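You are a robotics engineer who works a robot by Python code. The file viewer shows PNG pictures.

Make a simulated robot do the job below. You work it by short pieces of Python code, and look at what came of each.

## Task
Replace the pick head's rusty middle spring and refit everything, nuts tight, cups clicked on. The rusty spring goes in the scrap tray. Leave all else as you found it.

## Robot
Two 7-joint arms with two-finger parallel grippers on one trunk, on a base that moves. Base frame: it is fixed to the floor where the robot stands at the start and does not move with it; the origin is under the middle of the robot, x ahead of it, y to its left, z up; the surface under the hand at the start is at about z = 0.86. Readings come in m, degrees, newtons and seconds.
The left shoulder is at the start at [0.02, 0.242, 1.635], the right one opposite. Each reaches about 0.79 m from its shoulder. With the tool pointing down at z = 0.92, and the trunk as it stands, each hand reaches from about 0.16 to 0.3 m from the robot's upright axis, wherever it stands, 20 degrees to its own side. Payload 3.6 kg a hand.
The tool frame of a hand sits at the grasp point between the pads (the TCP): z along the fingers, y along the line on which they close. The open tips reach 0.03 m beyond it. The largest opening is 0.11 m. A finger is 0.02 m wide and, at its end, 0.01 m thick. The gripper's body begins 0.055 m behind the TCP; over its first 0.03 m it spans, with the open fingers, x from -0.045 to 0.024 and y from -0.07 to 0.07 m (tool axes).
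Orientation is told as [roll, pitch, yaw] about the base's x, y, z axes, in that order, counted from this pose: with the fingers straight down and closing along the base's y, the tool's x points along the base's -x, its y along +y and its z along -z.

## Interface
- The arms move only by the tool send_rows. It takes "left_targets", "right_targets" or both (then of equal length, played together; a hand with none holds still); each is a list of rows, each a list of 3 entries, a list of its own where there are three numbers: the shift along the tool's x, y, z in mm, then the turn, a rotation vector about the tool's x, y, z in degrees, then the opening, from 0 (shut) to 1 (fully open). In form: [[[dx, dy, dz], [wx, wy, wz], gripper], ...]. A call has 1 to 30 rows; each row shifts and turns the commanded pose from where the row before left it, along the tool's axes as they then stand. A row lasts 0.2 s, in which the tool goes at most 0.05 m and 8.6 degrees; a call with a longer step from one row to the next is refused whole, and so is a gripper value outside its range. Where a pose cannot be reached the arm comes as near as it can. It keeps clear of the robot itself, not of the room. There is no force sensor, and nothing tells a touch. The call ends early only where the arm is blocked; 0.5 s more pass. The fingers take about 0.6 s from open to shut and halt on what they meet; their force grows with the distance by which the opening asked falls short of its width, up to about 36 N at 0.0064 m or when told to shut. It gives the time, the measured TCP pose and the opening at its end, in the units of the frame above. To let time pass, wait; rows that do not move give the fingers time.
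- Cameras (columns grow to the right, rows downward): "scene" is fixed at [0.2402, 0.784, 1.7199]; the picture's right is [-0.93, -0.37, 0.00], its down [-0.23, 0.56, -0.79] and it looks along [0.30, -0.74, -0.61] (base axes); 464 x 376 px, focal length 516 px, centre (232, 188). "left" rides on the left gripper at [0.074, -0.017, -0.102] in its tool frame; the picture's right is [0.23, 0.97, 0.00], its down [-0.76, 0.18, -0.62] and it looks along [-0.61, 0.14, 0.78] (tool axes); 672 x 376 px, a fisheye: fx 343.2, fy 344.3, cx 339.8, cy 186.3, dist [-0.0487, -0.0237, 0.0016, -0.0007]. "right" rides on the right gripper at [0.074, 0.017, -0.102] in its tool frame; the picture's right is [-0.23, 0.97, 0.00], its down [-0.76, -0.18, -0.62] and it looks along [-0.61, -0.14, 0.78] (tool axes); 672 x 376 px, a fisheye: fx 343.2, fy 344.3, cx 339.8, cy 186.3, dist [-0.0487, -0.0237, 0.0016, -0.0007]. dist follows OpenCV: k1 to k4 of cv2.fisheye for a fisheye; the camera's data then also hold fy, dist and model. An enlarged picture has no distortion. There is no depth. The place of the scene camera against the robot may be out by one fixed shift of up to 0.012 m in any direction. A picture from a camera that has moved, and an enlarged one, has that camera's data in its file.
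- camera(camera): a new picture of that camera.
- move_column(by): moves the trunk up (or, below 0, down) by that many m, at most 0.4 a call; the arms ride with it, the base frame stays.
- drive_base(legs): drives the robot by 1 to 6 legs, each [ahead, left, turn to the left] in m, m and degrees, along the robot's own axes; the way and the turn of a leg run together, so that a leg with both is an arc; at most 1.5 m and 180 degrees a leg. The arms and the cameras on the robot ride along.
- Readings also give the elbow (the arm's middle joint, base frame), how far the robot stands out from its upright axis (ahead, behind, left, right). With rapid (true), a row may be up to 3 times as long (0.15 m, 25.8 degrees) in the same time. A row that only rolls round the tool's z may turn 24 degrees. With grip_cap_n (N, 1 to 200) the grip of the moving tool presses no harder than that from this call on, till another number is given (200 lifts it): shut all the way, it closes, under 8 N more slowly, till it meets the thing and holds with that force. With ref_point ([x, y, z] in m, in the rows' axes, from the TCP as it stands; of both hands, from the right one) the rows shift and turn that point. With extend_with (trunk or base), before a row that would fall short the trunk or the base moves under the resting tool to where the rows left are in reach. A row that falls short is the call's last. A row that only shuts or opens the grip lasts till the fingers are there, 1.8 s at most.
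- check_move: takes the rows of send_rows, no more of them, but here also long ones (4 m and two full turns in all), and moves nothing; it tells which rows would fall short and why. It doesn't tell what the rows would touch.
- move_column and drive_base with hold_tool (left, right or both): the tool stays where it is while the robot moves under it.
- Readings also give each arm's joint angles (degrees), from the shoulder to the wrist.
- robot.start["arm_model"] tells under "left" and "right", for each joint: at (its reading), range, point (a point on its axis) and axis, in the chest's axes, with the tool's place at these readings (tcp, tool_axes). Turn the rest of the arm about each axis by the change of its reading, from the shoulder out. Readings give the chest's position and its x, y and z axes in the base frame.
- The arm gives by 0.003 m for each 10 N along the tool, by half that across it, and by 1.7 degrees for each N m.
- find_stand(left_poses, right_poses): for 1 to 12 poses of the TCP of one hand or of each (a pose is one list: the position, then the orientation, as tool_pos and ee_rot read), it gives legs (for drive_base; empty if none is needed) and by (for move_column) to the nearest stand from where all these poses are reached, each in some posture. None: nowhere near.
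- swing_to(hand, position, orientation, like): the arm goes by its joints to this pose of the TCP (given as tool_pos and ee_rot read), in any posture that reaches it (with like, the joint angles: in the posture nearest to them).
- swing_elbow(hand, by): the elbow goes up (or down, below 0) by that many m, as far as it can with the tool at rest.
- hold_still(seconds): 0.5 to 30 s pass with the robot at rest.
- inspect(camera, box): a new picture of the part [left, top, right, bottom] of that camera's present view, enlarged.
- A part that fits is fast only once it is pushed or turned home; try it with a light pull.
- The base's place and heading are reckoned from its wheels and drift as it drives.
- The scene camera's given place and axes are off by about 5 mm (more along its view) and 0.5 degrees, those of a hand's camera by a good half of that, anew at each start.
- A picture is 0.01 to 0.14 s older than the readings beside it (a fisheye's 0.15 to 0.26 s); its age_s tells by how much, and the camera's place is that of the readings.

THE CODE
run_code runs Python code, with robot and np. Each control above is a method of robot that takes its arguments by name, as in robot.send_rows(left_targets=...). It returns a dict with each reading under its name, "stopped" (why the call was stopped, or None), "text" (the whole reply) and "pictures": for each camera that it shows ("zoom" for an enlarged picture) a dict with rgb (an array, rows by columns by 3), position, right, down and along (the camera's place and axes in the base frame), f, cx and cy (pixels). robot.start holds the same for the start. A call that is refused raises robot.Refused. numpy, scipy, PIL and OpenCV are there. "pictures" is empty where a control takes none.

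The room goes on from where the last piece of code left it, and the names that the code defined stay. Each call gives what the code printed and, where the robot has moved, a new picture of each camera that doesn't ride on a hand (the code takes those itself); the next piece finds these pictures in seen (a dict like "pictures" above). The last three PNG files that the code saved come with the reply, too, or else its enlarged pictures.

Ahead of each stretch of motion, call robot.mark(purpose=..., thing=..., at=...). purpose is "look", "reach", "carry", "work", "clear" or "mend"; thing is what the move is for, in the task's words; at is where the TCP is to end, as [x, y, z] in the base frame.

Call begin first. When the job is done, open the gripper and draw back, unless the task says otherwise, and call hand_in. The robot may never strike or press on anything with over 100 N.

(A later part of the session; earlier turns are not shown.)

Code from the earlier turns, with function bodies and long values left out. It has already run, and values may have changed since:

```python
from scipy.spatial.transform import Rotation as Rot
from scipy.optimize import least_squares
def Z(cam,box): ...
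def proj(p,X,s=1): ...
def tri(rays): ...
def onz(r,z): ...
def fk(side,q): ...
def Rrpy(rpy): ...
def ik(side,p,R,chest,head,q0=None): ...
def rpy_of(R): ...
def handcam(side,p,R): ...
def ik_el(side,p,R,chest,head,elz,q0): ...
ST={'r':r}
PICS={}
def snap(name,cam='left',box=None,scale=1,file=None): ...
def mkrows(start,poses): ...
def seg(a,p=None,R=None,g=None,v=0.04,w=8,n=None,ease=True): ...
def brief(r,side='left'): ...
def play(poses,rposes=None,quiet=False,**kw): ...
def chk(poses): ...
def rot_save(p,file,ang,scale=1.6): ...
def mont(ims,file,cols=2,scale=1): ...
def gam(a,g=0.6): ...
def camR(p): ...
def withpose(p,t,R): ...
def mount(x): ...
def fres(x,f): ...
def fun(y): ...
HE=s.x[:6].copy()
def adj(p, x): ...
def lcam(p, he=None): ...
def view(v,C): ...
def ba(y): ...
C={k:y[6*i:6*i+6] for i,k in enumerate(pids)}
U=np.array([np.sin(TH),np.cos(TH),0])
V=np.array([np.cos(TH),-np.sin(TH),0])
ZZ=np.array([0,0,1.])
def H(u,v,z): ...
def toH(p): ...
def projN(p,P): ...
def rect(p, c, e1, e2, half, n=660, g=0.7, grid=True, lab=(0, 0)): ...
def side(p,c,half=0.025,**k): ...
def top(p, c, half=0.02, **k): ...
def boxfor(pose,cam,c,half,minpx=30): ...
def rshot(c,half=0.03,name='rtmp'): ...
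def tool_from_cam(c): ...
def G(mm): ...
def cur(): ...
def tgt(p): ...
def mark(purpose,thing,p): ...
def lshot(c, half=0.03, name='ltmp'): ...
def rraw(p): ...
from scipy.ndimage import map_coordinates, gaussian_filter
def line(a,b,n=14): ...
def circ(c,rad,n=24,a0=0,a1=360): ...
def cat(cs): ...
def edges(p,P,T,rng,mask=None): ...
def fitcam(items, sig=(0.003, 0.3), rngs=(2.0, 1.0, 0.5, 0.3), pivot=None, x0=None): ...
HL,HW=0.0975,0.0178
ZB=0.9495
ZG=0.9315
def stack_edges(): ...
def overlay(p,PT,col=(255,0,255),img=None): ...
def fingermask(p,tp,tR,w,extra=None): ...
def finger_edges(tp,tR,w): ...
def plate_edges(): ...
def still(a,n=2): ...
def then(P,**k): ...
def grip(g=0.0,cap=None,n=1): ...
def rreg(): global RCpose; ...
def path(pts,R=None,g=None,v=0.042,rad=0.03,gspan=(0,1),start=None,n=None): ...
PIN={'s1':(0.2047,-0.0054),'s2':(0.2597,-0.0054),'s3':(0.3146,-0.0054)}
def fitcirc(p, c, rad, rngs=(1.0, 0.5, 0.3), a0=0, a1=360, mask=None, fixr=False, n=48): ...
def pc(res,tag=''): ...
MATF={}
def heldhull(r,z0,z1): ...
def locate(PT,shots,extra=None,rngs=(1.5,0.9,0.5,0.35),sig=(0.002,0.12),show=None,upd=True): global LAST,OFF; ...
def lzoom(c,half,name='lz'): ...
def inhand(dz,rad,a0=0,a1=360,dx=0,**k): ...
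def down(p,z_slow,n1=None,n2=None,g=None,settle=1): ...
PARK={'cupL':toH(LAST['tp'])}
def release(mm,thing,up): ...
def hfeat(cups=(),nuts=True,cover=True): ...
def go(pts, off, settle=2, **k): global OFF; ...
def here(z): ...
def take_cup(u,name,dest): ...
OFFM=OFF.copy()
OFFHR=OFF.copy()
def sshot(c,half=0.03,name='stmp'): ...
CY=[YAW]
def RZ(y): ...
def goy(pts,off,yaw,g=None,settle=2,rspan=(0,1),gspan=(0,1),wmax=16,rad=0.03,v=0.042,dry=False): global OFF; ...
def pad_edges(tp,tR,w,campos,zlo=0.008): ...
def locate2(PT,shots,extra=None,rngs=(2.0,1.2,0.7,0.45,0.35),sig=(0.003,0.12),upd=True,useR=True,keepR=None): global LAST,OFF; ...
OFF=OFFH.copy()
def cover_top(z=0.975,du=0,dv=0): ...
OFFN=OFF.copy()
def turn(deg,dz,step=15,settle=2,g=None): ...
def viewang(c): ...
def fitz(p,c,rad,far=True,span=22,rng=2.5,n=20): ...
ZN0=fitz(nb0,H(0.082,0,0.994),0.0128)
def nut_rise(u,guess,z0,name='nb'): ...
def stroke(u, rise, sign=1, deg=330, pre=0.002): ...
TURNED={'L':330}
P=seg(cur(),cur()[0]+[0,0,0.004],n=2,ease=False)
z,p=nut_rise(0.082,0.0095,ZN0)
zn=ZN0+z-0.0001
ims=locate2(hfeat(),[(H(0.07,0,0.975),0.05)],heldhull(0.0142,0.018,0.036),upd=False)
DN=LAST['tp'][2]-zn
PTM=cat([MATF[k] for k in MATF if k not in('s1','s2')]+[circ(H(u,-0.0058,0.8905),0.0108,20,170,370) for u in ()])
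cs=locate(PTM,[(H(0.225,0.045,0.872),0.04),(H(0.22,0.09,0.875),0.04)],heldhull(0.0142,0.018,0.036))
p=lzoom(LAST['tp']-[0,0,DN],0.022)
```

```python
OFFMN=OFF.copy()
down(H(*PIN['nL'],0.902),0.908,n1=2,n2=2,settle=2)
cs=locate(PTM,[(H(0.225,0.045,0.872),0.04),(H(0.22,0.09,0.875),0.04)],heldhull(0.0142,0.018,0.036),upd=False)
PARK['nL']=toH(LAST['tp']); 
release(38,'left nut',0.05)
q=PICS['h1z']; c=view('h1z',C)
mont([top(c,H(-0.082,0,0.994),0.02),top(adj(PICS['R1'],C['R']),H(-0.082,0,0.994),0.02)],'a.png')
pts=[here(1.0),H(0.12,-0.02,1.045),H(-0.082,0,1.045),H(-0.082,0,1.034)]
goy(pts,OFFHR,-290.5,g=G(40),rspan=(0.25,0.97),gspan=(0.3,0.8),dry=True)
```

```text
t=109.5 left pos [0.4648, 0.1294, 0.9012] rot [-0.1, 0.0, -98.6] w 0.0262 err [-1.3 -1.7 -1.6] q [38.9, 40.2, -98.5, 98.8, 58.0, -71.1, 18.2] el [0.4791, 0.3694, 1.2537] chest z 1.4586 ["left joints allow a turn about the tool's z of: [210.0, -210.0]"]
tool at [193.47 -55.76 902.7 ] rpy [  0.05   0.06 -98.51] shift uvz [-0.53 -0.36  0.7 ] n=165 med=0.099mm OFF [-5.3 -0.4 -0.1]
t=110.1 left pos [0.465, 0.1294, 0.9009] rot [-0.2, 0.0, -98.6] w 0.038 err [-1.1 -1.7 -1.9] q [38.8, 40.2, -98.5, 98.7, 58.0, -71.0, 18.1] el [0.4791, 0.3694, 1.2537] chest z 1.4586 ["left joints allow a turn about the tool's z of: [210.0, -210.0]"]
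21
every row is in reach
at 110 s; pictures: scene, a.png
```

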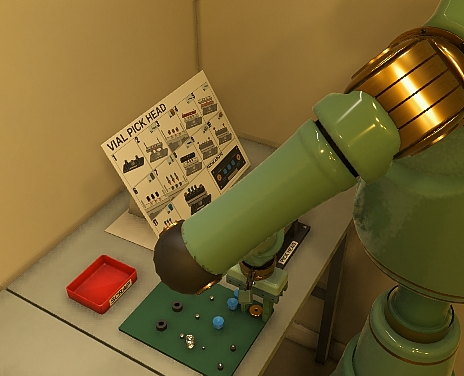

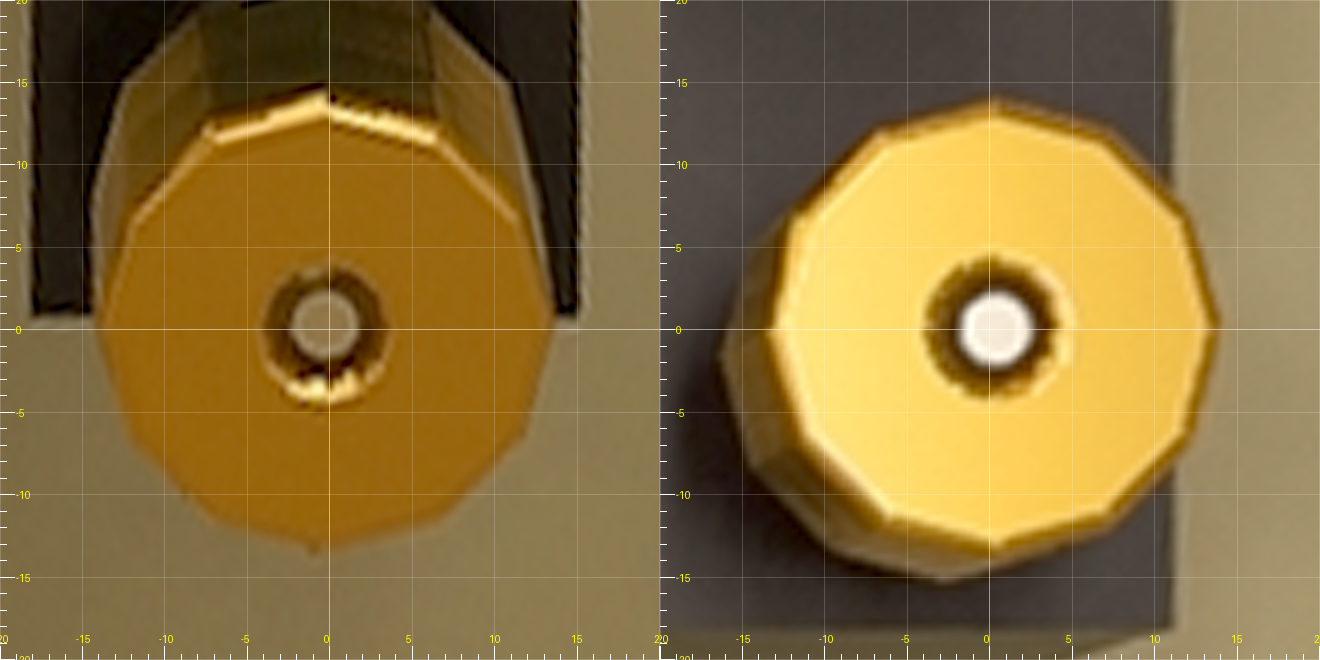

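```python
mark('reach','right nut',H(-0.082,0,1.0145))
goy(pts,OFFHR,-293.5,g=G(40),rspan=(0.25,0.97),gspan=(0.3,0.8))
rreg()
ims=locate2(hfeat(),[(H(-0.09,0,0.975),0.055),(H(-0.082,0,0.99),0.02)])
mont(ims,'a.png',cols=3,scale=0.75)
p=tgt(H(-0.082,0,1.0148)); chk([[p,RZ(-293.5+30*i),G(40)] for i in range(12)])
```

```text
t=115.2 left pos [0.4754, -0.1505, 1.0343] rot [-0.1, 0.1, 66.0] w 0.0391 err [-2.8 -1.4 -1.5] q [61.8, -1.3, -98.0, 75.0, 90.3, -91.3, -164.6] el [0.5109, 0.1277, 1.3012] chest z 1.4578 ["left joints allow a turn about the tool's z of: [0.0, -330.0]"]
right cam shift [-0.03  0.03  0.05] n=90 med=0.057mm
tool at [ -81.77   -1.9  1033.97] rpy [ 0.1  -0.11 66.17] shift uvz [ 0.23 -1.9  -0.03] [(152, 0.261), (62, 0.179), (44, 0.039)] OFF [-4.8 -0.4 -1.8]
every row is in reach
at 115 s; pictures: scene, a.png
```

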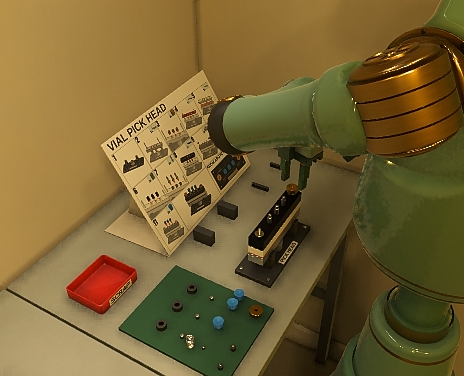

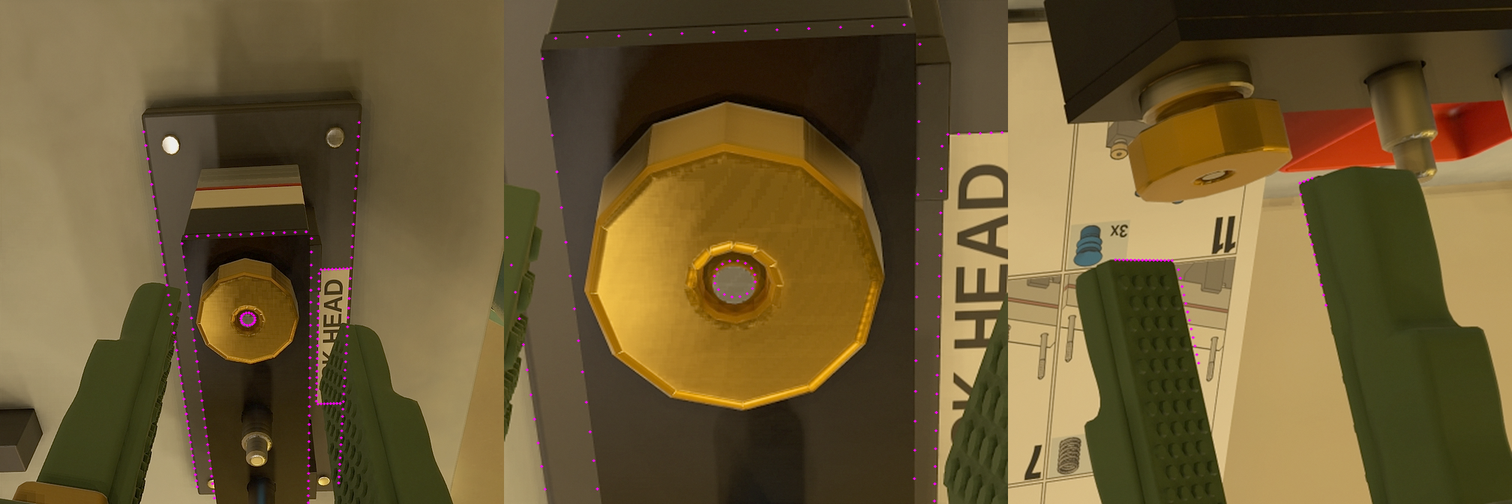

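```python
OFFNR=OFF.copy()
play(seg(cur(),tgt(H(-0.082,0,1.0148)),v=0.012),quiet=True)
r=grip(0.0,cap=200)
nr0=rshot(H(-0.082,0,0.987),0.02,'nr0'); ZN0R=fitz(nr0,H(-0.082,0,0.9945),0.0128); print(ZN0R)
mark('work','right nut (unscrew)',H(-0.082,0,1.02))
y0=CY[0]; p=cur()[0]+[0,0,0.001]
P=[[p,RZ(y0+a),0.0] for a in [4,12]+list(np.linspace(12,330,15)[1:])]; CY[0]=y0+330; play(P+still(P[-1],1))
TURNED['R']=330; ims=[side(nr0,H(-0.082,0,0.992),0.018)]
for k in range(5):
    z,p=nut_rise(-0.082,TURNED['R']/360e3,ZN0R); print('turned',TURNED['R'],'rise',z*1000,'expected',TURNED['R']/360)
    if abs(z-TURNED['R']/360e3)>0.0005 or k==4: break
    stroke(-0.082,TURNED['R']/360e3); TURNED['R']+=330
mont([ims[0],side(p,H(-0.082,0,0.992),0.018)],'a.png')
```

```text
t=116.8 left pos [0.4773, -0.1508, 1.016] rot [-0.3, 0.0, 66.0] w 0.0263 err [-2.8 -1.2 -0.6] q [59.7, -2.3, -98.3, 71.4, 88.0, -88.9, -167.3] el [0.5015, 0.1242, 1.2945] chest z 1.4578 ["left joints allow a turn about the tool's z of: [0.0, -340.0]"]
0.9941412402862554
t=120.6 left pos [0.4775, -0.1503, 1.016] rot [0.0, 0.1, 36.2] w 0.0263 err [-2.6 -0.7 -1.6] q [54.7, -1.8, -90.8, 71.5, 84.3, -95.3, 162.5] el [0.4898, 0.1276, 1.2757] chest z 1.4561 ["left joints allow a turn about the tool's z of: [330.0, -10.0]"]
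right cam shift [-0.    0.11 -0.1 ] n=90 med=0.081mm
turned 330 rise 0.6698061378062059 expected 0.9166666666666666
t=128.8 left pos [0.477, -0.1506, 1.0172] rot [-0.1, 0.1, 36.5] w 0.0261 err [-3.1 -1.  -2.3] q [55.0, -1.9, -91.4, 71.4, 84.4, -94.7, 162.7] el [0.4892, 0.129, 1.2777] chest z 1.4578 ["left joints allow a turn about the tool's z of: [330.0, -10.0]"]
right cam shift [0.14 0.72 0.04] n=90 med=0.096mm
turned 660 rise 1.6567147945842908 expected 1.8333333333333333
t=136.9 left pos [0.4781, -0.1503, 1.0183] rot [0.1, 0.2, 36.3] w 0.0261 err [-2.  -0.7 -2.1] q [56.4, -1.9, -92.9, 71.6, 85.8, -93.8, 162.9] el [0.4994, 0.1285, 1.2818] chest z 1.4582 ["left joints allow a turn about the tool's z of: [330.0, -10.0]"]
right cam shift [ 0.18  0.31 -0.06] n=90 med=0.071mm
turned 990 rise 2.4721059000165635 expected 2.75
t=145.2 left pos [0.4775, -0.1504, 1.0178] rot [0.0, 0.3, 36.0] w 0.0261 err [-2.6 -0.8 -3.6] q [56.8, -1.7, -93.4, 71.7, 86.0, -93.2, 162.4] el [0.4979, 0.1275, 1.2853] chest z 1.4585 ["left joints allow a turn about the tool's z of: [330.0, -10.0]"]
right cam shift [ 0.08 -0.03 -0.02] n=90 med=0.069mm
turned 1320 rise 3.3674696392897996 expected 3.6666666666666665
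t=154.2 left pos [0.4783, -0.1503, 1.0212] rot [0.1, -0.2, 36.0] w 0.0264 err [-1.8 -0.7 -1.1] q [58.3, -1.8, -95.3, 72.3, 87.2, -92.3, 163.3] el [0.5026, 0.1265, 1.2893] chest z 1.4573 ["left joints allow a turn about the tool's z of: [330.0, -10.0]"]
right cam shift [-0.11 -0.53  0.11] n=90 med=0.032mm
turned 1650 rise 5.3098780335810725 expected 4.583333333333333
at 154 s; pictures: scene, a.png
```

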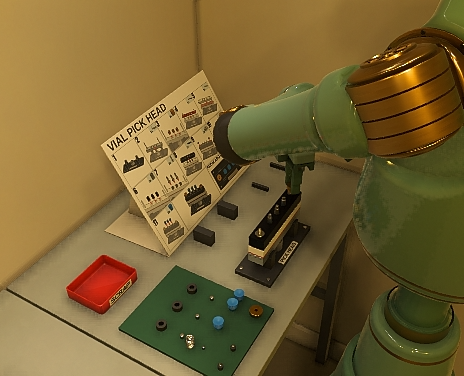

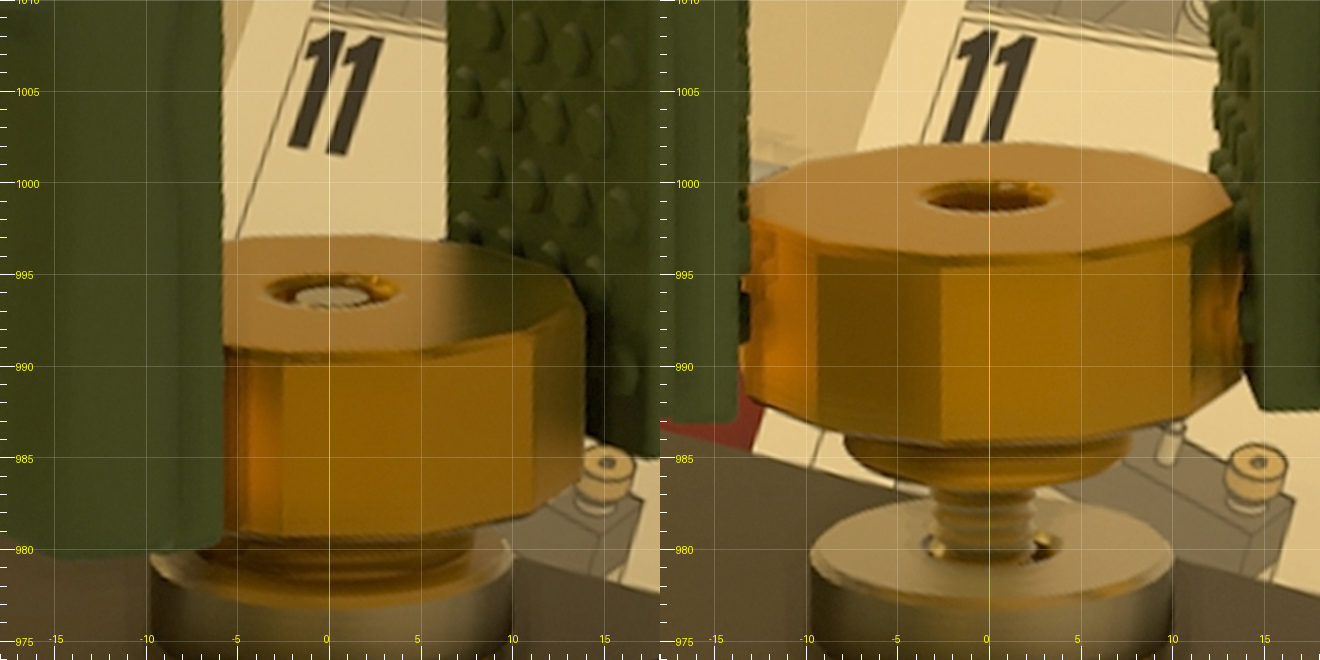

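```python
P=seg(cur(),cur()[0]+[0,0,0.006],n=2,ease=False); play(P+still(P[-1],1))
z,p=nut_rise(-0.082,0.011,ZN0R); print(z*1000); assert z>0.008
mark('carry','right nut to the mat',H(*PIN['nR'],0.9025))
play(seg(cur(),cur()[0]+[0,0,0.01],n=1,ease=False),quiet=True)
goy([here(1.06),H(0.15,-0.04,1.06),H(*PIN['nR'],1.0),H(*PIN['nR'],0.92)],OFFMN,-98.5,rspan=(0.05,0.75))
cs=locate(PTM,[(H(0.27,0.045,0.872),0.04),(H(0.24,0.09,0.875),0.04),(H(0.295,-0.03,0.875),0.03)],heldhull(0.0142,0.018,0.036))
p=lzoom(LAST['tp']-[0,0,DN],0.022)
mont([overlay(cs[0],PTM),overlay(cs[2],PTM),top(p,LAST['tp']-[0,0,DN],0.02)],'a.png',cols=3,scale=0.75)
```

```text
t=155.0 left pos [0.478, -0.1501, 1.0264] rot [0.1, -0.1, 35.9] w 0.0264 err [-2.1 -0.5 -1.9] q [58.9, -1.6, -95.2, 73.3, 87.9, -93.1, 164.0] el [0.5028, 0.1285, 1.2906] chest z 1.4573 ["left joints allow a turn about the tool's z of: [330.0, -10.0]"]
right cam shift [-0.16 -0.22  0.02] n=90 med=0.035mm
11.355535235113013
t=159.0 left pos [0.4728, 0.1779, 0.9187] rot [0.2, -0.1, -98.9] w 0.0264 err [-0.3  0.3 -2.1] q [45.2, 48.5, -106.5, 105.3, 56.7, -65.4, 18.0] el [0.4891, 0.4028, 1.2906] chest z 1.4573 ["left joints allow a turn about the tool's z of: [210.0, -170.0]"]
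tool at [240.72 -53.69 919.9 ] rpy [ -0.04   0.05 -98.67] shift uvz [-0.28  1.71 -0.1 ] n=204 med=0.055mm OFF [-3.2 -0.5 -0.9]
at 159 s; pictures: scene, a.png
```

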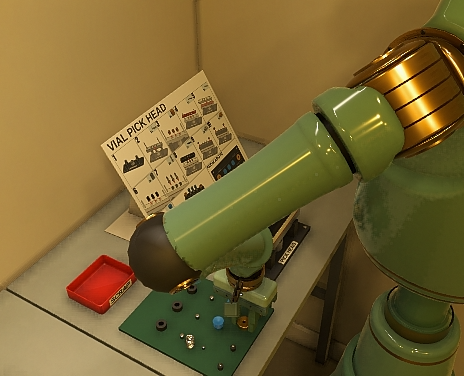

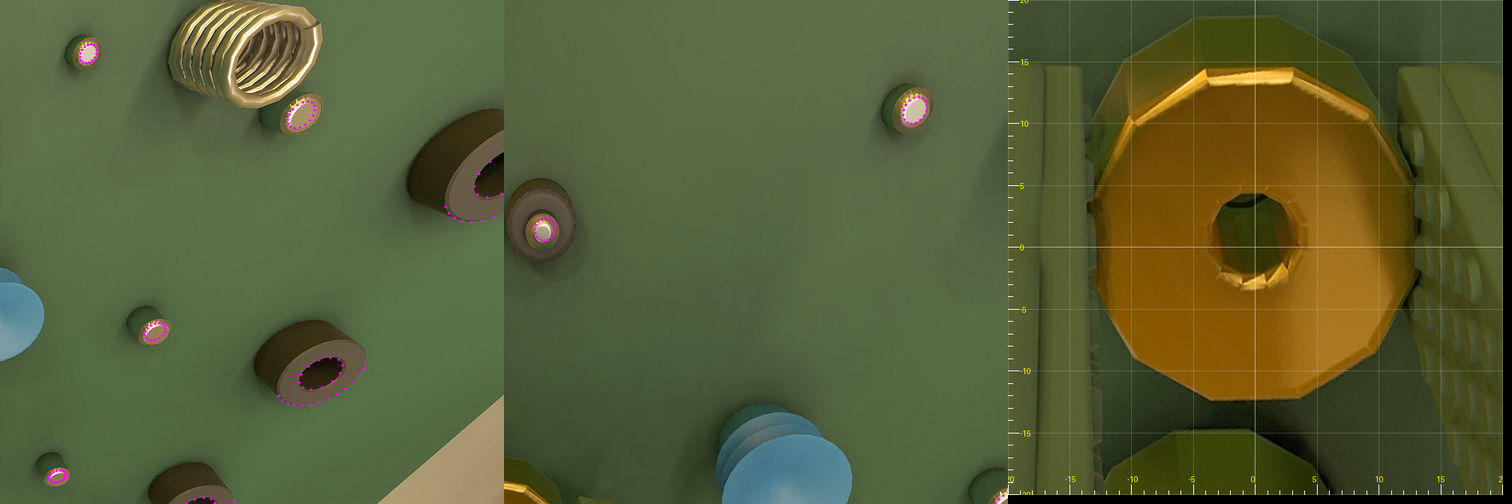

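```python
OFFMN2=OFF.copy()
down(H(*PIN['nR'],0.9025),0.908,n1=2,n2=2,settle=2)
cs=locate(PTM,[(H(0.27,0.045,0.872),0.04),(H(0.24,0.09,0.875),0.04)],heldhull(0.0142,0.018,0.036),upd=False)
PARK['nR']=toH(LAST['tp']); 
release(38,'right nut',0.05)
mark('reach','left washer',H(0.082,0,1.0056))
go([here(1.0),H(0.13,-0.01,1.05),H(0.082,0,1.05),H(0.082,0,1.02)],OFFN,g=G(32))
rreg()
ims=locate2(hfeat(),[(H(0.07,0,0.975),0.055),(H(0.082,0,0.985),0.02)])
p=lzoom(H(0.082,0,0.979),0.016); res=fitcirc(p,H(0.082,0,0.979),0.0095,a0=150,a1=390); pc(res,'washer')
mont([ims[0],top(p,H(0.082,0,0.979),0.016),ims[2]],'a.png',cols=3,scale=0.75)
```

```text
t=160.3 left pos [0.4709, 0.1775, 0.9019] rot [0.2, 0.0, -98.7] w 0.0264 err [-0.5 -0.6 -1.5] q [43.6, 46.8, -106.5, 101.7, 55.2, -63.1, 17.1] el [0.484, 0.3965, 1.281] chest z 1.4573 ["left joints allow a turn about the tool's z of: [210.0, -170.0]"]
tool at [240.99 -55.74 903.15] rpy [ -0.03   0.08 -98.65] shift uvz [-0.01 -0.34  0.65] n=190 med=0.051mm OFF [-3.5 -0.4 -0.3]
t=160.9 left pos [0.4712, 0.1776, 0.9015] rot [0.1, 0.0, -98.7] w 0.0381 err [-0.2 -0.5 -1.9] q [43.6, 46.8, -106.5, 101.6, 55.2, -63.0, 17.0] el [0.484, 0.3965, 1.281] chest z 1.4573 ["left joints allow a turn about the tool's z of: [210.0, -170.0]"]
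t=163.4 left pos [0.5008, 0.0127, 1.0166] rot [0.3, -0.2, -98.9] w 0.0319 err [-1.6 -1.  -4.1] q [60.0, 28.0, -101.1, 103.6, 81.6, -87.4, 30.7] el [0.5421, 0.2818, 1.3092] chest z 1.4573 ["left joints allow a turn about the tool's z of: [200.0, -140.0]"]
right cam shift [-0.14  0.11  0.07] n=90 med=0.048mm
tool at [  81.62   -0.58 1018.71] rpy [ -0.06   0.08 -98.75] shift uvz [-0.38 -0.58 -1.29] [(101, 0.2), (33, 0.172), (44, 0.053)] OFF [-3.5 -1.8 -2. ]
washer [ 81.46  -0.17 979.  ] r 9.35 med 0.155 22
at 163 s; pictures: scene, a.png
```

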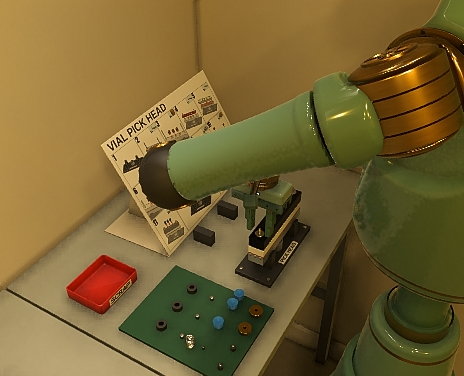

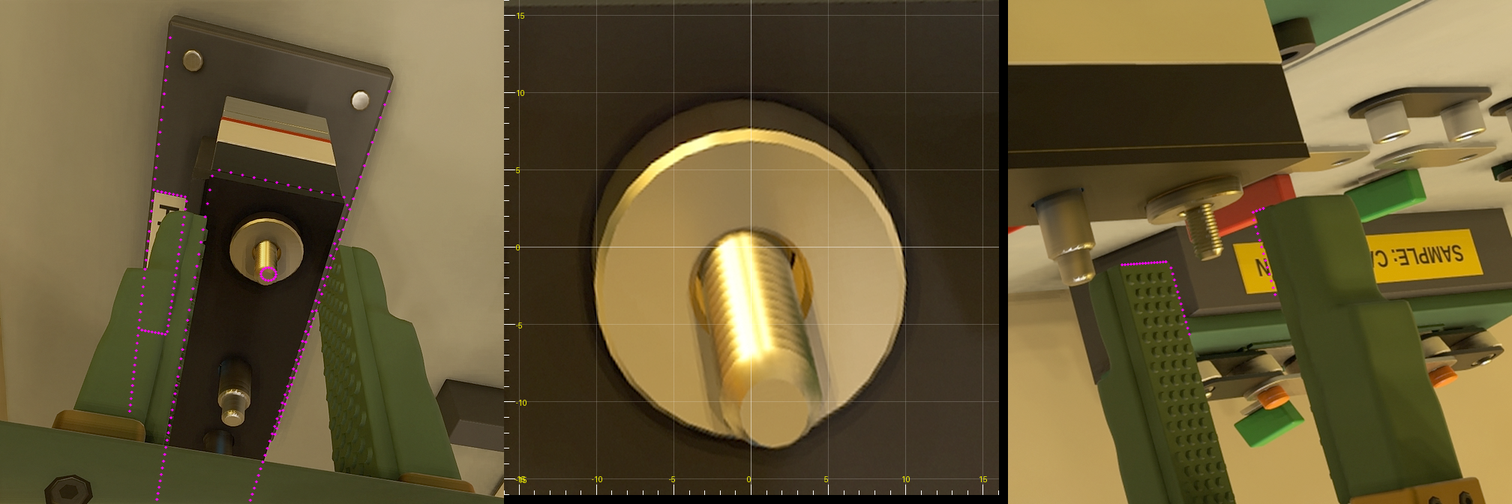

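```python
def coarse(c,P,T,m,shifts,sign):
    sm=gaussian_filter(c['sm'],(1.0,1.0,0)); gy,gx=np.gradient(sm,axis=(0,1))
    uv=projN(c,P); t=projN(c,P+T*1e-4)-uv; t/=np.linalg.norm(t,axis=1)[:,None]; nr=np.stack([-t[:,1],t[:,0]],1)
    h,w=sm.shape[:2]; ok=(uv[:,0]>3)&(uv[:,0]<w-4)&(uv[:,1]>3)&(uv[:,1]<h-4)
    if m is not None: ii=np.clip(uv.round().astype(int),0,[w-1,h-1]); ok&=m[ii[:,1],ii[:,0]]==0
    if ok.sum()==0: return np.zeros(len(shifts))
    P=P[ok]; nr=nr[ok]; q=projN(c,P[None]+sign*shifts[:,None]); ii=np.clip(q.round().astype(int),0,[w-1,h-1])
    g=gx[ii[...,1],ii[...,0]]*nr[None,:,0,None]+gy[ii[...,1],ii[...,0]]*nr[None,:,1,None]
    return np.sqrt(np.minimum(np.linalg.norm(g,axis=-1),0.04)).sum(1)
def locate2(PT,shots,extra=None,rngs=(0.7,0.45,0.35),sig=(0.003,0.12),upd=True,useR=True,keepR=None,span=4.0,quiet=False):
    global OFF,LAST
    tp0=cur()[0]+OFF; R0_=cur()[1]; wd=ST['r']['left_gripper_width']; t,Rm=mount(HE); items=[]
    def pose(x): return tp0+x[:3],Rot.from_rotvec(x[3:]).as_matrix()@R0_
    def lc(p,x): tp,tR=pose(x); return withpose(p,tp+tR@t,tR@Rm)
    for k,(c,h) in enumerate(shots):
        p=lshot(c,h,f'loc{k}'); p['sm']=gaussian_filter(np.sqrt(p['rgb'].astype(np.float32)/255),(1,1,0))
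        items.append((lambda x,p=p:(lc(p,x),PT[0],PT[1]),fingermask(p,tp0,R0_,wd,extra)))
    if useR:
        b=rshot(tp0+[0,0,-0.022],0.034,'locR'); b['sm']=gaussian_filter(np.sqrt(b['rgb'].astype(np.float32)/255),(1,1,0))
        Pp,Tp=pad_edges(tp0,R0_,wd,b['position'])
        if keepR is not None: Pp,Tp=Pp[keepR],Tp[keepR]
        def fr(x): tp,tR=pose(x); return b,tp+Pp@tR.T,Tp@tR.T
        items.append((fr,None))
    x=np.zeros(6); gr=np.arange(-span,span+0.01,span/12)/1000
    sh=np.array([a*U+b_*V+c*ZZ for a in gr for b_ in gr for c in gr]); sc=-(np.linalg.norm(sh,axis=1)/0.004)**2*0.5
    for fn,m in items: sc=sc+coarse(*fn(x),m,sh,1 if m is None else -1)*(2 if m is None else 1)
    x[:3]=sh[np.argmax(sc)]
    for rg in rngs:
        E=[]
        for fn,m in items:
            c,P,T=fn(x); sc=c['f']/np.mean((P-c['position'])@c['along'])/1000
            q,nr,ok=edges(c,P,T,max(2.0,rg*sc),m); E.append((fn,ok,q,nr,sc,2.0 if m is None else 1.0))
        def parts(x):
            out=[]
            for fn,ok,q,nr,sc,wt in E:
                c,P,T=fn(x); out.append(((projN(c,P)-q)*nr).sum(1)[ok]/sc)
            return out
        def f(x): return np.concatenate([a/(0.35*rg) for a in parts(x)]+[x[:3]/sig[0]*3,x[3:]/np.radians(sig[1])*3])
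        wts=np.concatenate([np.full(e[1].sum(),e[5]**2) for e in E])
        def rho(z):
            n=len(z)-6; out=np.vstack([np.log1p(z),1/(1+z),-1/(1+z)**2]); out[:,:n]*=wts; out[:,n:]=np.vstack([z[n:],np.ones(6),np.zeros(6)]); return out
        x=least_squares(f,x,loss=rho,x_scale=1e-3).x
    tp,tR=pose(x); d=x[:3]
    print('tool at',(toH(tp)*1000).round(2),'rpy',rpy_of(tR).round(2),'shift uvz',(np.array([d@U,d@V,d[2]])*1000).round(2),[(len(a),round(float(np.median(np.abs(a))),3)) for a in parts(x) if len(a)],'OFF',((tp-cur()[0])*1000).round(1))
    if upd: OFF=tp-cur()[0]
    LAST=dict(tp=tp,tR=tR,pose=(tp+tR@t,tR@Rm))
    return [overlay(fn(x)[0],fn(x)[1:]) for fn,m in items]
def endface(s=1): return cat([line(H(s*HL,-HW,z),H(s*HL,HW,z),16) for z in (ZB,ZG)])
def hfeat2(endL=False,cover=True,studs=(-0.082,0.082),more=()):
    cs=[circ(H(u,0,0.994),0.002,16,150,390) for u in studs]+list(more)
    if cover: cs.append(cover_top())
    if endL: cs.append(endface(1))
    return cat(cs)
PT=hfeat2(endL=True)
ims=locate2(PT,[(H(0.07,0,0.97),0.05),(H(0.084,0,0.98),0.022)])
p=lzoom(H(0.082,0,0.979),0.016); res=fitcirc(p,H(0.082,0,0.9785),0.0099,a0=-60,a1=240); pc(res,'washer')
mont([ims[0],ims[1],top(p,H(0.082,0,0.979),0.016),ims[2]],'a.png',cols=2,scale=0.8)
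```

```text
tool at [  83.02   -0.31 1018.51] rpy [  0.06  -0.03 -98.73] shift uvz [ 1.4   0.27 -0.2 ] [(80, 0.226), (47, 0.137), (44, 0.11)] OFF [-3.  -0.4 -2.2]
washer [ 80.77   0.3  978.5 ] r 10.06 med 0.013 48
at 163 s; pictures: a.png
```

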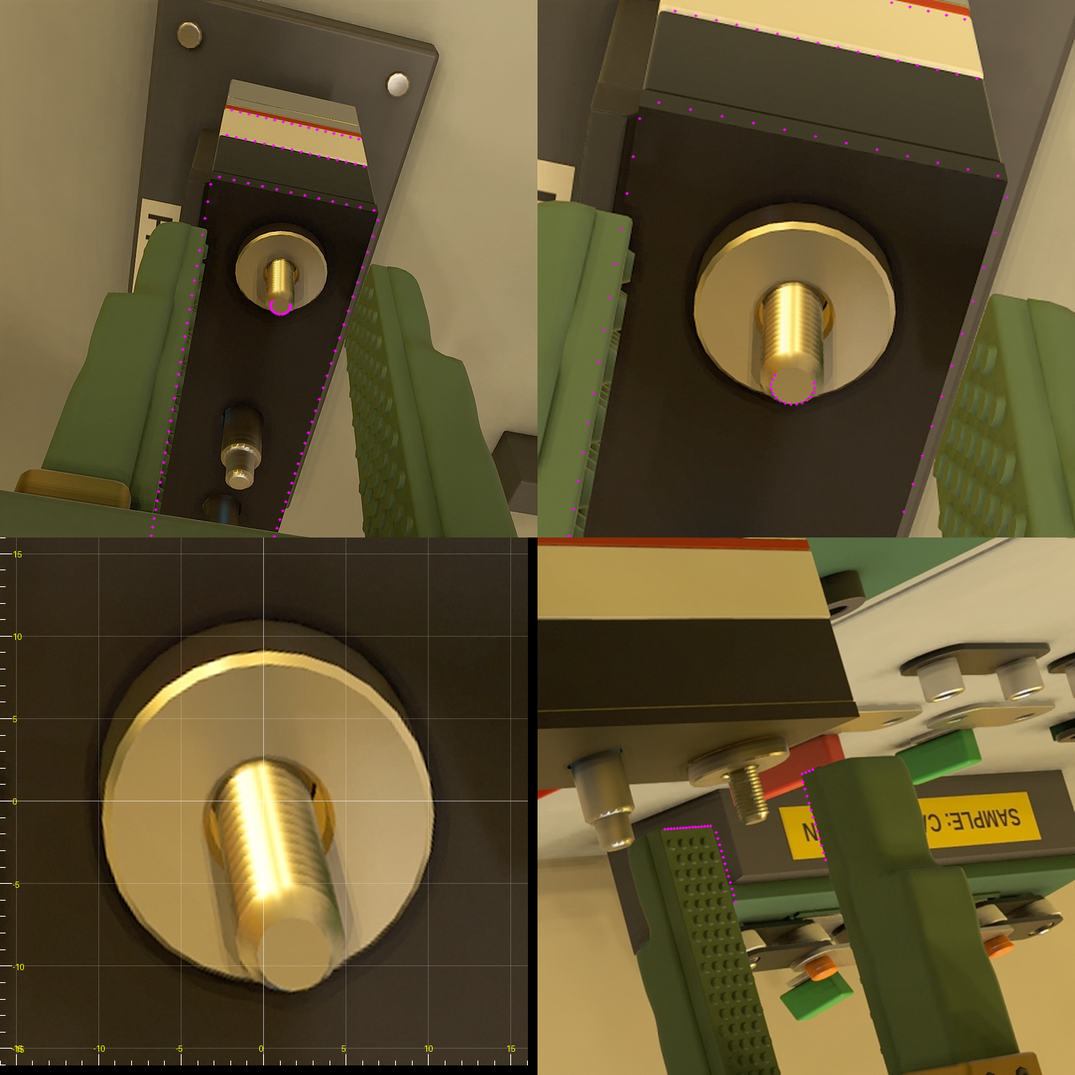

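```python
a=rshot(H(0.082,0,0.984),0.016); b=rshot(H(-0.082,0,0.984),0.016); c=rshot(H(0.09,-0.018,0.96),0.022); d=rshot(H(-0.09,-0.018,0.96),0.022)
mont([side(a,H(0.082,0,0.984),0.016),side(b,H(-0.082,0,0.984),0.016),rect(c,H(0.09,-0.018,0.96),-U,ZZ,0.02,lab=(-90,960)),rect(d,H(-0.09,-0.018,0.96),-U,ZZ,0.02,lab=(90,960))],'a.png',scale=0.9)
```

```text
at 163 s; pictures: a.png
```

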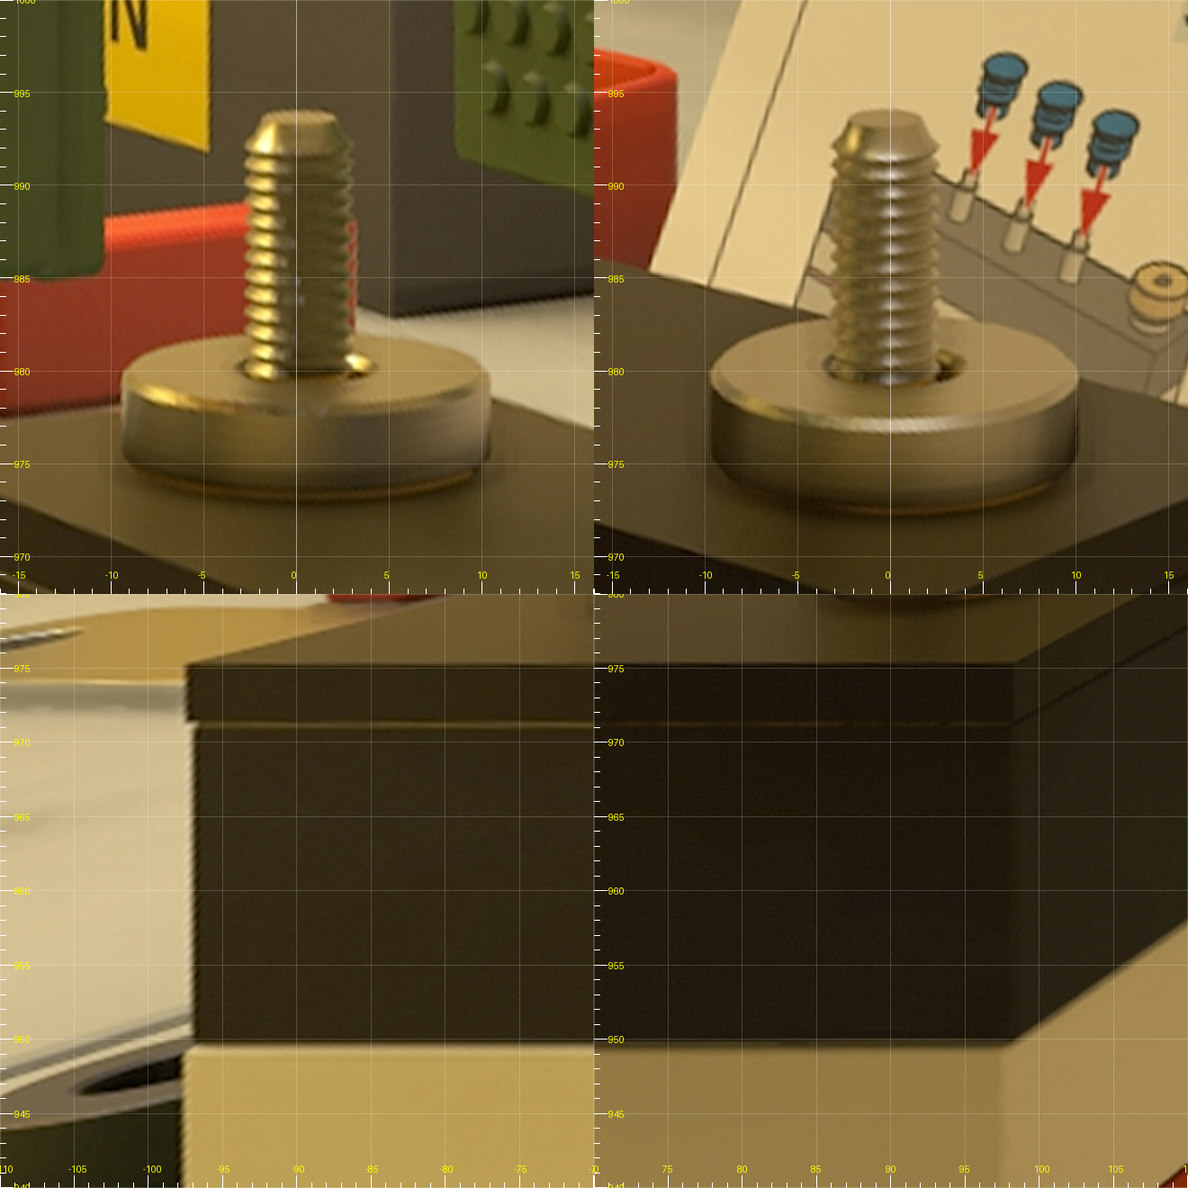

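```python
def hfeat2(endL=False,cover=None,studs=(-0.082,0.082),more=()):
    cs=[circ(H(u,0,0.9936),0.002,16,150,390) for u in studs]+list(more)
    if cover is not None: cs.append(cover_top(0.9753,*cover))
    if endL: cs.append(endface(1))
    return cat(cs)
COV=(-0.0006,0.0002)
PT=hfeat2(endL=True,cover=COV)
ims=locate2(PT,[(H(0.07,0,0.97),0.05),(H(0.084,0,0.98),0.022)],span=1.5)
OFFW=OFF.copy()
P=seg(cur(),tgt(H(0.0815,0.0003,1.0062)),n=3); play(P+still(P[-1],1))
r=grip(0.0,cap=25)
ims=locate2(PT,[(H(0.07,0,0.97),0.05),(H(0.084,0,0.98),0.022)],span=2,upd=False)
a=rshot(H(0.082,0,0.984),0.018)
mont([ims[1],side(a,H(0.082,0,0.984),0.018)],'a.png')
```

```text
tool at [  82.82   -0.04 1018.45] rpy [  0.04   0.02 -98.74] shift uvz [-0.2   0.26 -0.06] [(78, 0.233), (48, 0.182), (44, 0.092)] OFF [-2.8 -0.6 -2.3]
t=164.5 left pos [0.5009, 0.0111, 1.0068] rot [0.2, -0.2, -98.9] w 0.0322 err [-1.6 -1.2 -1.7] q [58.7, 27.3, -101.1, 101.3, 80.2, -85.9, 29.3] el [0.5385, 0.2812, 1.2987] chest z 1.4573 ["left joints allow a turn about the tool's z of: [200.0, -140.0]"]
t=165.4 left pos [0.5016, 0.0116, 1.0059] rot [0.1, 0.0, -98.9] w 0.0188 err [-0.9 -0.7 -2.6] q [58.7, 27.3, -101.1, 101.3, 80.4, -86.0, 29.3] el [0.5385, 0.2812, 1.2987] chest z 1.4573 ["left joints allow a turn about the tool's z of: [200.0, -140.0]"]
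tool at [  81.13    0.54 1005.34] rpy [ -0.02   0.02 -98.55] shift uvz [-0.37  0.24 -0.86] [(66, 0.182), (43, 0.125), (43, 0.101)] OFF [-2.6 -1.  -3.2]
at 165 s; pictures: scene, a.png
```

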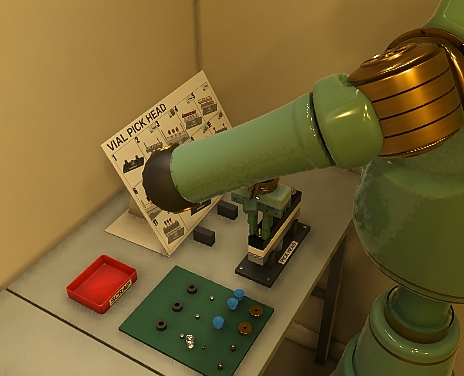

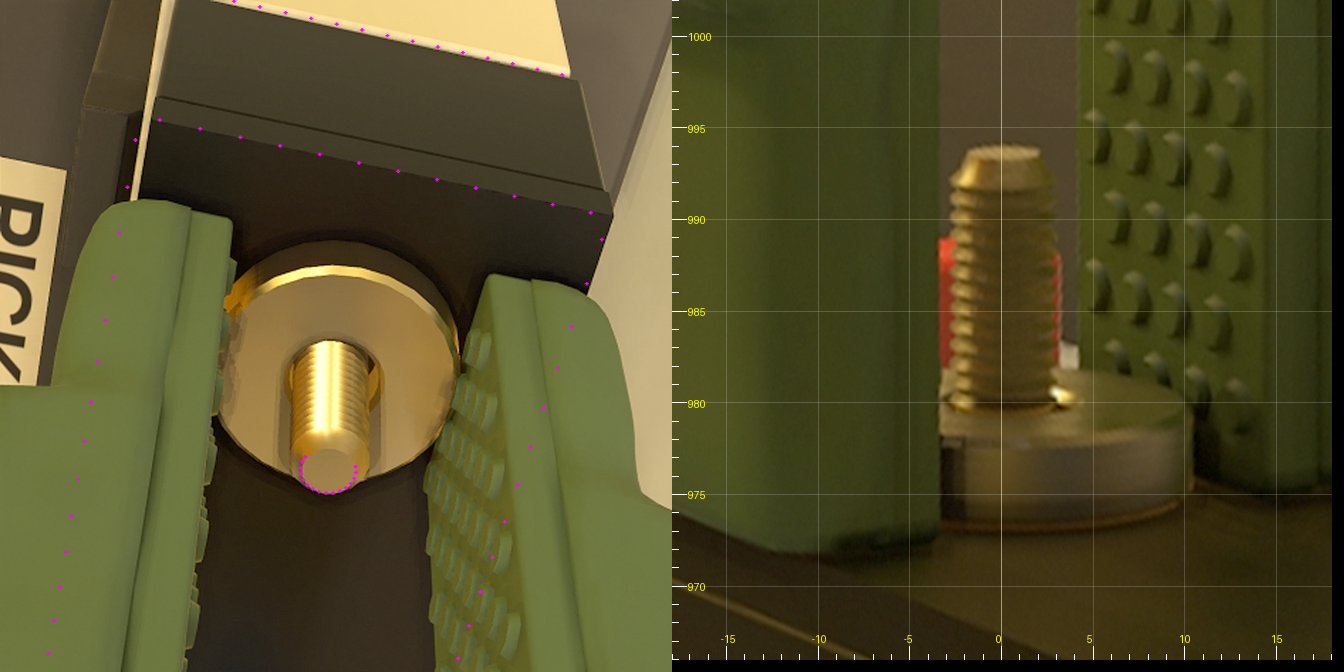

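```python
PIN['p1']=(0.2877,-0.0554); PIN['p2']=(0.3347,-0.0554)
mark('carry','left washer to its post',H(*PIN['p1'],0.905))
play(seg(cur(),cur()[0]+[0.0,0,0.021],n=3,ease=False),quiet=True)
go([here(1.05),H(0.16,-0.03,1.05),H(*PIN['p1'],0.99),H(*PIN['p1'],0.925)],OFFMN2,rad=0.02)
MATF['post1']=circ(H(0.2877,-0.0554,0.8783),0.0013,16); MATF['post2']=circ(H(0.3347,-0.0554,0.8783),0.0013,16)
def mfeat(skip=()): return cat([MATF[k] for k in MATF if k not in skip])
def mlocate(shots,skip,extra=None,upd=True): return locate2(mfeat(skip),shots,extra,useR=False,upd=upd,span=3,rngs=(0.6,0.4,0.3))
SK=('s1','s2')
ims=mlocate([(H(0.31,-0.035,0.875),0.035),(H(0.29,0.07,0.875),0.045)],SK,heldhull(0.0102,0.024,0.031))
d,p,res=inhand(0.0255,0.0099,-50,230,fixr=False)
mont([ims[0],ims[1],overlay(p,circ(res[0],res[1],40))],'a.png',cols=3,scale=0.75)
```

```text
t=169.1 left pos [0.4779, 0.2234, 0.9241] rot [0.2, 0.0, -98.9] w 0.0188 err [-0.4 -0.9 -1.8] q [45.5, 55.7, -107.9, 106.9, 54.8, -60.0, 12.8] el [0.4792, 0.4328, 1.3096] chest z 1.4597 ["left joints allow a turn about the tool's z of: [200.0, -170.0]"]
tool at [287.45 -55.11 924.42] rpy [  0.02  -0.03 -98.72] shift uvz [-0.25  0.29 -0.58] [(32, 0.148), (85, 0.054)] OFF [-2.9 -0.8 -1.5]
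in hand: du,dv 0.37 -0.04 r 9.7 med 0.065 48
at 169 s; pictures: scene, a.png
```

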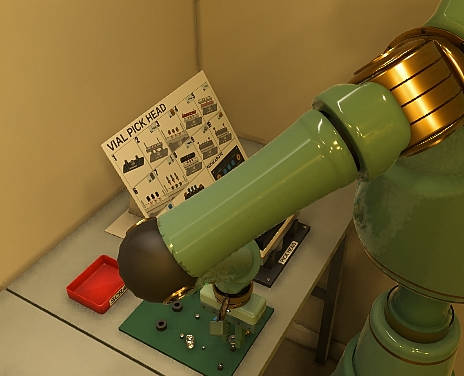

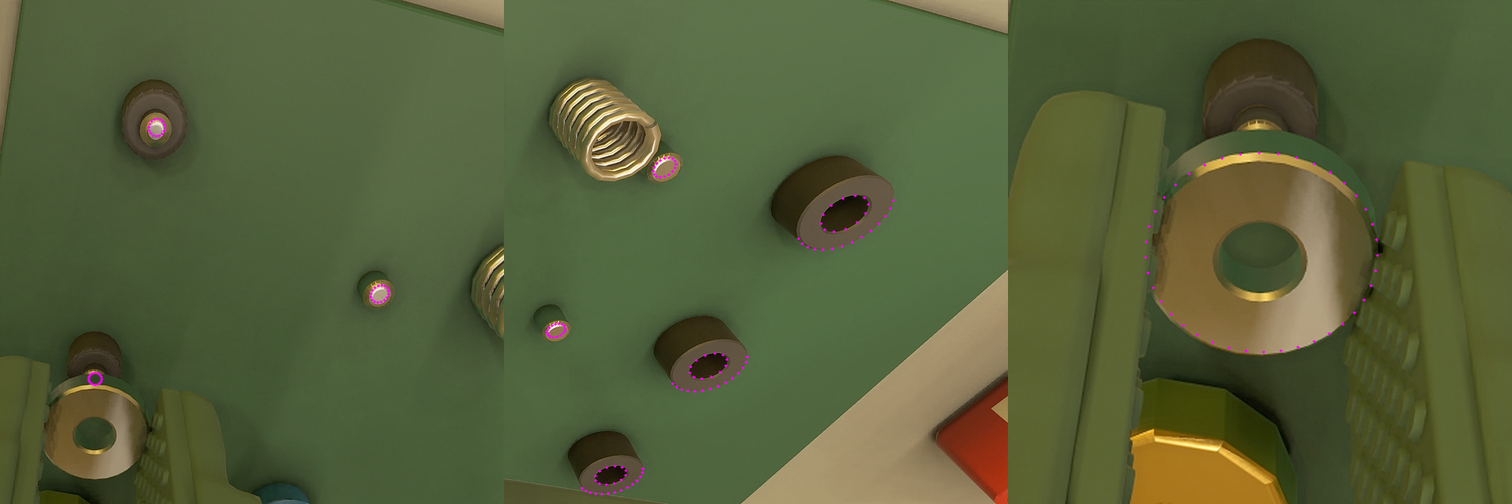

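```python
OFFP=OFF.copy()
down(H(*PIN['p1'],0.9047)-d,0.911,n1=2,n2=2,settle=2)
ims=mlocate([(H(0.31,-0.035,0.875),0.035),(H(0.29,0.07,0.875),0.045)],SK+('post1',),heldhull(0.0102,0.024,0.031),upd=False)
d2,p,res=inhand(0.0255,0.0099,-50,230,fixr=False)
mont([gam(p['rgb'],0.7)],'a.png',cols=1,scale=0.75)
```

```text
t=170.4 left pos [0.4784, 0.2235, 0.9068] rot [0.2, 0.1, -98.9] w 0.0188 err [ 0.4 -0.7  0.6] q [43.8, 53.6, -107.8, 102.9, 53.6, -57.6, 11.9] el [0.4786, 0.427, 1.3009] chest z 1.4598 ["left joints allow a turn about the tool's z of: [200.0, -230.0]"]
tool at [286.6  -54.22 906.77] rpy [  0.02   0.06 -98.54] shift uvz [-0.72  1.14  2.07] [(29, 0.112), (75, 0.082)] OFF [-1.9 -1.6  0.6]
in hand: du,dv 0.36 0.01 r 9.69 med 0.076 48
at 170 s; pictures: scene, a.png
```

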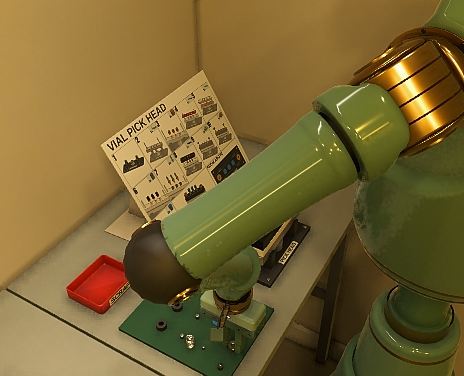

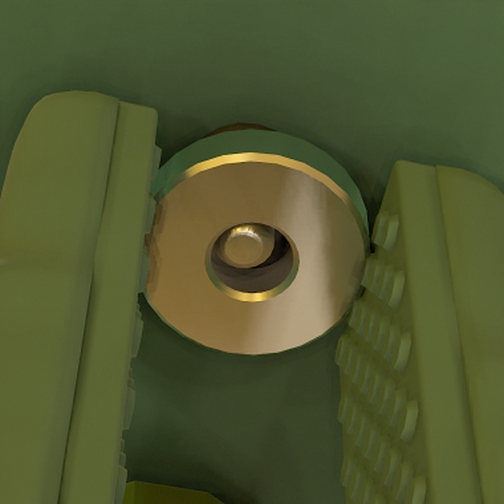

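```python
PARK['wL']=toH(LAST['tp'])
release(32,'left washer',0.05)
p=lzoom(H(*PIN['p1'],0.88),0.018)
mark('reach','right washer',H(-0.082,0,1.0062))
go([here(1.0),H(0.13,-0.01,1.05),H(-0.082,0,1.05),H(-0.082,0,1.02)],OFFHR,g=G(32))
rreg()
PT=hfeat2(cover=(-0.0006,0.0),studs=(-0.082,),more=[circ(H(-0.034,0,0.9978),0.002,12)])
ims=locate2(PT,[(H(-0.065,0,0.975),0.045),(H(-0.084,0,0.98),0.022)])
q=lzoom(H(-0.082,0,0.98),0.016); res=fitcirc(q,H(-0.082,0,0.9798),0.0099,a0=-60,a1=240); pc(res,'washer')
mont([gam(p['rgb'],0.7),ims[0],ims[1],ims[2]],'a.png',cols=2,scale=0.75)
```

```text
t=171.0 left pos [0.4781, 0.2227, 0.9037] rot [0.2, 0.1, -98.9] w 0.0328 err [ 0.1 -1.5 -2.5] q [43.5, 53.2, -107.8, 102.5, 53.3, -57.4, 12.0] el [0.4775, 0.4271, 1.3005] chest z 1.4597 ["left joints allow a turn about the tool's z of: [200.0, -230.0]"]
t=175.0 left pos [0.4757, -0.1508, 1.0198] rot [0.2, 0.1, -98.9] w 0.0328 err [-2.5 -1.7 -2. ] q [60.2, -2.1, -98.5, 72.6, 88.5, -89.7, 29.1] el [0.5048, 0.1236, 1.2985] chest z 1.4574 ["left joints allow a turn about the tool's z of: [200.0, -140.0]"]
right cam shift [-0.07 -0.21  0.06] n=90 med=0.044mm
tool at [ -82.31   -2.81 1019.96] rpy [ -0.02  -0.02 -98.7 ] shift uvz [-0.31 -2.81 -0.04] [(75, 0.243), (36, 0.219), (44, 0.042)] OFF [-5.8 -0.8 -1.8]
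washer [-81.93   0.24 979.8 ] r 9.92 med 0.012 48
at 175 s; pictures: scene, a.png
```

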